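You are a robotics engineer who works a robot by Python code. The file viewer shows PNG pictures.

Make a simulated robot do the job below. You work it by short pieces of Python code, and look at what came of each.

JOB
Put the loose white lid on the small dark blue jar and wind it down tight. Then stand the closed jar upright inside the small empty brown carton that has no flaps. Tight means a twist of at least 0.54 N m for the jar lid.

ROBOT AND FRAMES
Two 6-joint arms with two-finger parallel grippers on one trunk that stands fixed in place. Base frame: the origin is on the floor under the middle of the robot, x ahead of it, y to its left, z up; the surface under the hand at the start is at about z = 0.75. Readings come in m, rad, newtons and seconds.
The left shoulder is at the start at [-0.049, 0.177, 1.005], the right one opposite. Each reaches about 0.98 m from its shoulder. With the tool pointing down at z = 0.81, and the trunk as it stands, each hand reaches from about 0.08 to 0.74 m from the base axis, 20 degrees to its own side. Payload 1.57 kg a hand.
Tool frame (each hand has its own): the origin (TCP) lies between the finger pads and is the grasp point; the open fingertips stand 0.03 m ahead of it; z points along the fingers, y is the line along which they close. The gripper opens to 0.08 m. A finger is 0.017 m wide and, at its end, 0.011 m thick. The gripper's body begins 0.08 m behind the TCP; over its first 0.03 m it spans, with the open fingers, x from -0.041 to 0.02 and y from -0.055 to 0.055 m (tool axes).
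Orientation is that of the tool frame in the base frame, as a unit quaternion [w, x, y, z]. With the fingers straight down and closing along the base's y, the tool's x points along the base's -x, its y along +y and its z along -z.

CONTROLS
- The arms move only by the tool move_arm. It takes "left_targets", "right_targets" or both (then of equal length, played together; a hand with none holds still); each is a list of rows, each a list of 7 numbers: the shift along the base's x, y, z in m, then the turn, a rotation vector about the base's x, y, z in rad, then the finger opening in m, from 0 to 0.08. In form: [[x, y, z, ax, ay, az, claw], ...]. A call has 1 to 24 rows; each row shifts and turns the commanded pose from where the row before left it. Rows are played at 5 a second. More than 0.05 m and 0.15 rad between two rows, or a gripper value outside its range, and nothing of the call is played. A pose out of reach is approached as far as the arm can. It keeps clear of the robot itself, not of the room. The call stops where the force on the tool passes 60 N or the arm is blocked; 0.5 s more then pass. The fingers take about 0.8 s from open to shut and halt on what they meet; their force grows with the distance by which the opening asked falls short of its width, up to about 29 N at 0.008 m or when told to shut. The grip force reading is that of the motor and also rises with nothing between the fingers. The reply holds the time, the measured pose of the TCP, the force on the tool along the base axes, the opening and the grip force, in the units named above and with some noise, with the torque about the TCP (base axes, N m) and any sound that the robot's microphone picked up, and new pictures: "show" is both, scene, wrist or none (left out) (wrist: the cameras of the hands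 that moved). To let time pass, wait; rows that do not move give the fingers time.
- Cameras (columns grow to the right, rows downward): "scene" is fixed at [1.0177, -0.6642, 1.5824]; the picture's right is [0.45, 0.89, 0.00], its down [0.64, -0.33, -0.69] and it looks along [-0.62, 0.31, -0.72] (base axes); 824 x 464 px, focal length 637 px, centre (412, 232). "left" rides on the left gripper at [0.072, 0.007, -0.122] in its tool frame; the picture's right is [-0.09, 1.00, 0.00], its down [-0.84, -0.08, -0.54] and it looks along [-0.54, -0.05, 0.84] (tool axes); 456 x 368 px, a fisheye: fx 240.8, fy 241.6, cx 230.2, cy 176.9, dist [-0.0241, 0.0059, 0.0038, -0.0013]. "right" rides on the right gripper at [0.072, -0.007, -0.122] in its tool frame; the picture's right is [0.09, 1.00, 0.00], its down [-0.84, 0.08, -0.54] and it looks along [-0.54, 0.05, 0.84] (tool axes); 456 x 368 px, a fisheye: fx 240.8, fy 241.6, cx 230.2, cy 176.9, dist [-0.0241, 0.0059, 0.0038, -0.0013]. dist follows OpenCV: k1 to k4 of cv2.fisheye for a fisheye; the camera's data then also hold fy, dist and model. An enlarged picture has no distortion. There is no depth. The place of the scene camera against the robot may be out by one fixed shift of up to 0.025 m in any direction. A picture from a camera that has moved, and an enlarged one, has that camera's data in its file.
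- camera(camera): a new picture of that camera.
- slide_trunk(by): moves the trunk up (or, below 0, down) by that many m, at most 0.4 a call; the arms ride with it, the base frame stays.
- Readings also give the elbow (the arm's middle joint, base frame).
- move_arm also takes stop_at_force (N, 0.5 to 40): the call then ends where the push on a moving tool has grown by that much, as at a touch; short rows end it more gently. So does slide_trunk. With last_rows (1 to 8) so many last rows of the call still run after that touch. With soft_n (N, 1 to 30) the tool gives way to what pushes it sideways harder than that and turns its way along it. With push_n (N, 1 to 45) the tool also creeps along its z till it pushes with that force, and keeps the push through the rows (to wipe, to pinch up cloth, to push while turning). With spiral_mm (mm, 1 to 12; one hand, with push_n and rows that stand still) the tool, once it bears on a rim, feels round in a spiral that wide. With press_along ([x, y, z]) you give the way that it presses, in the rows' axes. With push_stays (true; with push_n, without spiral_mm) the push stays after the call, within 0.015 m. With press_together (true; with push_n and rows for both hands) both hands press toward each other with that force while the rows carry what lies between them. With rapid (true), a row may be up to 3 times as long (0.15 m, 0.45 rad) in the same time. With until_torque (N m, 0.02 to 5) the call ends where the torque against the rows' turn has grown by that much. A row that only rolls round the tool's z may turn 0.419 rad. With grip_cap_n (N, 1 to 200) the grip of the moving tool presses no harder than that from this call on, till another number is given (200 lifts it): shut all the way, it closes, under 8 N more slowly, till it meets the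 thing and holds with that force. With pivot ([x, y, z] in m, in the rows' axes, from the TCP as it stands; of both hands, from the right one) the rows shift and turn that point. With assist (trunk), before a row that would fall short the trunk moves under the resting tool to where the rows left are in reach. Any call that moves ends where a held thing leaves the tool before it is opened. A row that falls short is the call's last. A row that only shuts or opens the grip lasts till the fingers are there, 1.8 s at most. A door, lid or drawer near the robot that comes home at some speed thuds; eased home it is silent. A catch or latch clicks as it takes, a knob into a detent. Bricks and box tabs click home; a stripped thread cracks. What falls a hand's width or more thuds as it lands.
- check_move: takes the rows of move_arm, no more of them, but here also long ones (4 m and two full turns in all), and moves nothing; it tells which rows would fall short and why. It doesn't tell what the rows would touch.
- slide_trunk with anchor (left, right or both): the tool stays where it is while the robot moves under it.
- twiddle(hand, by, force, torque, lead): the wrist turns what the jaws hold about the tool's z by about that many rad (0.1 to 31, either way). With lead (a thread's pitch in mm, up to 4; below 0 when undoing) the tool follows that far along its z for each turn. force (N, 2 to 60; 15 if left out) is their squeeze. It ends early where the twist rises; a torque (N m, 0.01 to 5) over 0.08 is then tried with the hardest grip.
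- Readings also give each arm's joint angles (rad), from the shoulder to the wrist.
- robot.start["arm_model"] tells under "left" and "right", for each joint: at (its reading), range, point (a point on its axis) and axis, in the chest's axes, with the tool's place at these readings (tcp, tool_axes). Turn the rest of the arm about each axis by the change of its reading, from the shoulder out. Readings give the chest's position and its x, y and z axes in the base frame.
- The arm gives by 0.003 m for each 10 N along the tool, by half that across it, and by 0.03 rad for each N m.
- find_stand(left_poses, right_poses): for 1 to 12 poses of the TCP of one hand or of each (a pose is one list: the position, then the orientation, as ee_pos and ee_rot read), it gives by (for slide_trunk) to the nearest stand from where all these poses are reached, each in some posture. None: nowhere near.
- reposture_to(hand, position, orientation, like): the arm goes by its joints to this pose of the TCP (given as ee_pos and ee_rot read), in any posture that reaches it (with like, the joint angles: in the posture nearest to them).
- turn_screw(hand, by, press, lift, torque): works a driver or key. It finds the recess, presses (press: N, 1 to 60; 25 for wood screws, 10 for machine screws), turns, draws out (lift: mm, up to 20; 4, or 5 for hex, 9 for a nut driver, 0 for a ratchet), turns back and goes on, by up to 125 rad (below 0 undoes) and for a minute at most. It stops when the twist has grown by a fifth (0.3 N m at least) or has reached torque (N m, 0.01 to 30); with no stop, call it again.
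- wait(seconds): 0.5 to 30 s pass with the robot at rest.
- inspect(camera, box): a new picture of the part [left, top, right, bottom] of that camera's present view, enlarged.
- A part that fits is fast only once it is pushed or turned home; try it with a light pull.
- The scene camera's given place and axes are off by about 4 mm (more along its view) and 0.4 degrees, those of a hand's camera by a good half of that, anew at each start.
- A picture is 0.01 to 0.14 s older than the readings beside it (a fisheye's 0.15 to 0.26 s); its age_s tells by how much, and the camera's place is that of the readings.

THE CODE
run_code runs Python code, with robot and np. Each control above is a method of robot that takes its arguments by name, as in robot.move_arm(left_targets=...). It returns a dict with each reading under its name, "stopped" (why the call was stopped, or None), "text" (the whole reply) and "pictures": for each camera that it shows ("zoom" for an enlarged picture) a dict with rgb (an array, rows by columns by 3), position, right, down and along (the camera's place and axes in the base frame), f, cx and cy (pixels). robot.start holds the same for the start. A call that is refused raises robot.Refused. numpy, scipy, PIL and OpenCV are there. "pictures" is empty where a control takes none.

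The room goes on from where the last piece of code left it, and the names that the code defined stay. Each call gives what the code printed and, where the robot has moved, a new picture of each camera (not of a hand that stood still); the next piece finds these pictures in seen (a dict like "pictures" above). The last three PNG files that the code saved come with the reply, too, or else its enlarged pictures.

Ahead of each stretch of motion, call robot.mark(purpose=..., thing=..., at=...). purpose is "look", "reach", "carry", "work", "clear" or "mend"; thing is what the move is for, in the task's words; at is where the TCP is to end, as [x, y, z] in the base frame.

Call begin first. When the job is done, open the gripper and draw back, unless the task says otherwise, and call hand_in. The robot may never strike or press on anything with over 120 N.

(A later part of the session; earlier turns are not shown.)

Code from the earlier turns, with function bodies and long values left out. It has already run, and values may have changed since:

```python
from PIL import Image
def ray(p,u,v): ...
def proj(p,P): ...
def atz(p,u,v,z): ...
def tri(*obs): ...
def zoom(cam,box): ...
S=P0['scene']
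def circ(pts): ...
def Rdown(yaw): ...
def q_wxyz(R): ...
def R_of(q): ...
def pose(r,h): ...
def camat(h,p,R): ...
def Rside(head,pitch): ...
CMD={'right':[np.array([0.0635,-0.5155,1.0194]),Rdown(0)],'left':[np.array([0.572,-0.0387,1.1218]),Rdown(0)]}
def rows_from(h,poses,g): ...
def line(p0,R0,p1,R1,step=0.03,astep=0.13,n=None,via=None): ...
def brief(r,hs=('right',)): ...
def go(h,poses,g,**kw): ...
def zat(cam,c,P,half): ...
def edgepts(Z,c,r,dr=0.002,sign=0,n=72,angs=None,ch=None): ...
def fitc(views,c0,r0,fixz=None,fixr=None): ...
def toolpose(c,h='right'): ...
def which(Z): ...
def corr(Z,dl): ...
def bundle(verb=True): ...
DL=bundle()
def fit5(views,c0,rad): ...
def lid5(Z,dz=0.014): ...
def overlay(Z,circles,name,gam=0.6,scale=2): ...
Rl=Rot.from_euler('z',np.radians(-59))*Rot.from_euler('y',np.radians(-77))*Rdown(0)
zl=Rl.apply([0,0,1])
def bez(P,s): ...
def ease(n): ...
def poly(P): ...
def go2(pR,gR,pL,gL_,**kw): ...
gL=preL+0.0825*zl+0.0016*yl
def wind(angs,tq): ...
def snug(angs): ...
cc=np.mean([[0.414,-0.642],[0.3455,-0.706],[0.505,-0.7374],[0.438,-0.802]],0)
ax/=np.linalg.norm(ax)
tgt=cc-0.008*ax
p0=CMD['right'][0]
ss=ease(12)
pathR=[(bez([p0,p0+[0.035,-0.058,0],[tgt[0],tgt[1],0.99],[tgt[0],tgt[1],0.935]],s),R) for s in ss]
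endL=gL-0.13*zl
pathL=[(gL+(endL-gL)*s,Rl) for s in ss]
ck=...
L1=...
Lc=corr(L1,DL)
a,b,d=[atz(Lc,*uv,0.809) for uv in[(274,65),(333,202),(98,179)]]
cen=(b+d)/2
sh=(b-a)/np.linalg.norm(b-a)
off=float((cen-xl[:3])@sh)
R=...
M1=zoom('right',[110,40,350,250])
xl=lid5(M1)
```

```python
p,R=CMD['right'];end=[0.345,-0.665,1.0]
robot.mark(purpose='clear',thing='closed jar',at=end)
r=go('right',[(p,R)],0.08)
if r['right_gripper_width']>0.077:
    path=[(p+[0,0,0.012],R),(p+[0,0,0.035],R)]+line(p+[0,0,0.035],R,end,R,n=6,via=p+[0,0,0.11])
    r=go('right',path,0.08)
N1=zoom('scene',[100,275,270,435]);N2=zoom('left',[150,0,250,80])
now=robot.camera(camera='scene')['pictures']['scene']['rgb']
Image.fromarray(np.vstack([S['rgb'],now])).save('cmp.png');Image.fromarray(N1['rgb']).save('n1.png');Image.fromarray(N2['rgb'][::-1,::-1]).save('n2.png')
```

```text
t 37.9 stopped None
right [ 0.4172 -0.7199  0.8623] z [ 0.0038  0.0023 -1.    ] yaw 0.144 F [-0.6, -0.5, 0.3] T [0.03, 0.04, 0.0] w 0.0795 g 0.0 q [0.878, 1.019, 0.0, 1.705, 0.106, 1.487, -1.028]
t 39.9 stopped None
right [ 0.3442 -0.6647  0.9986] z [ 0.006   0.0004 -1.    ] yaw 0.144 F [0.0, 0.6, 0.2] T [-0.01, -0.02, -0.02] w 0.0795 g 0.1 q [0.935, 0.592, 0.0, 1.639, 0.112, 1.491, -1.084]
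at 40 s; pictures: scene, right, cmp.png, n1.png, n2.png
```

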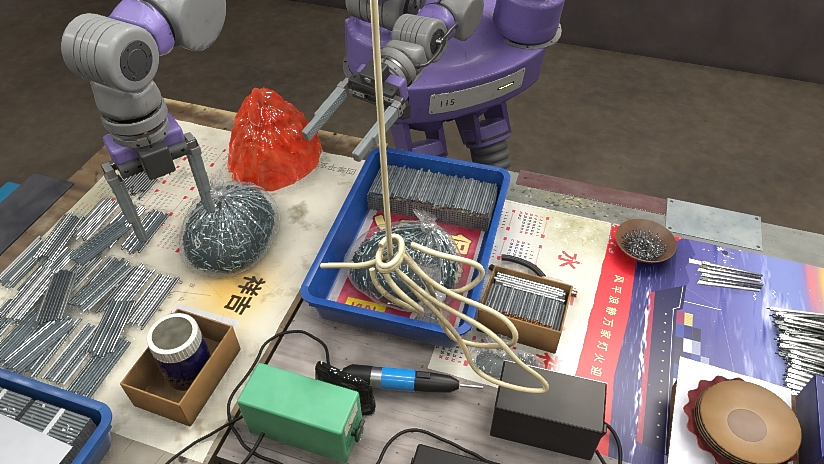

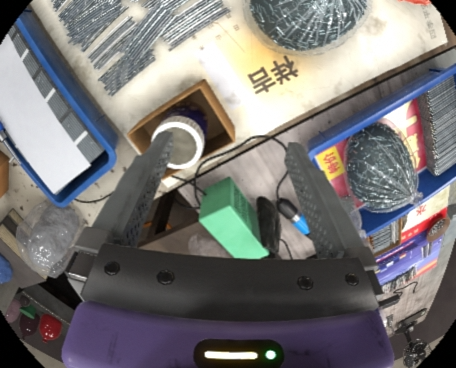

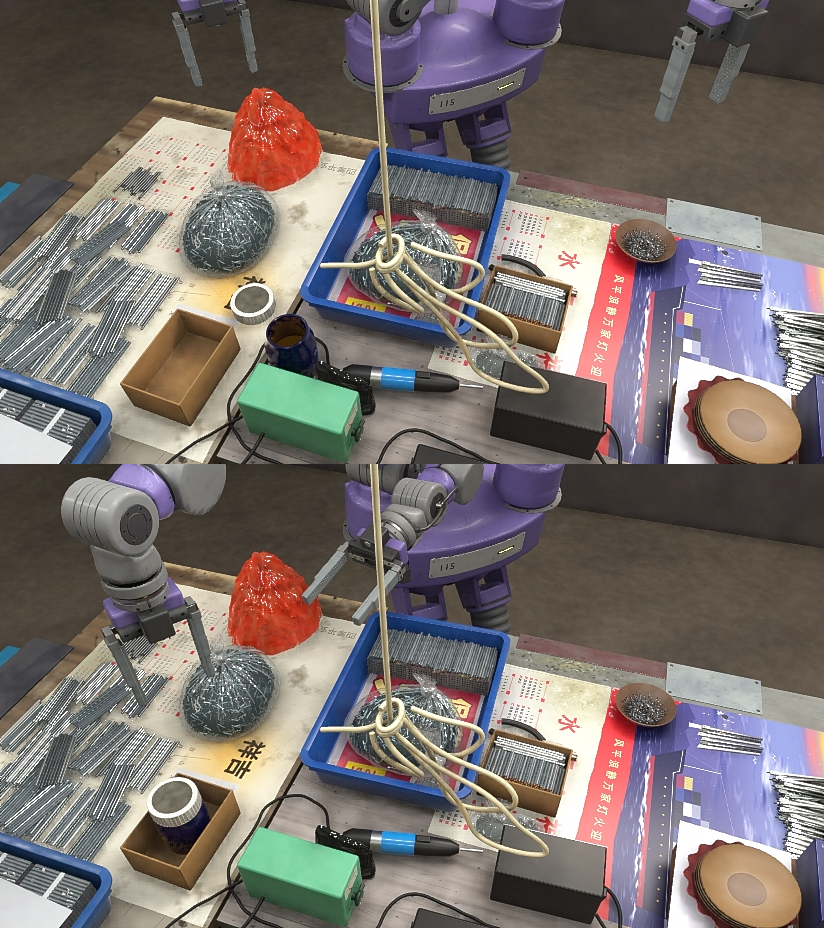

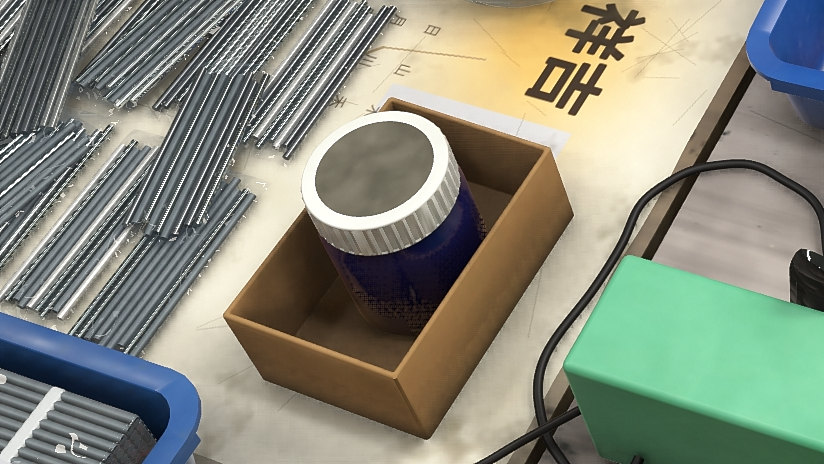

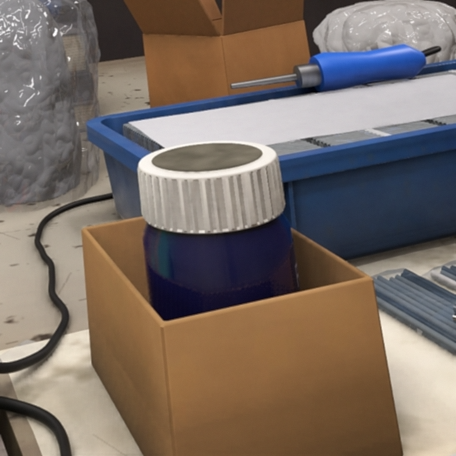

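Request:
hand_in()

```text
Handed in.
```

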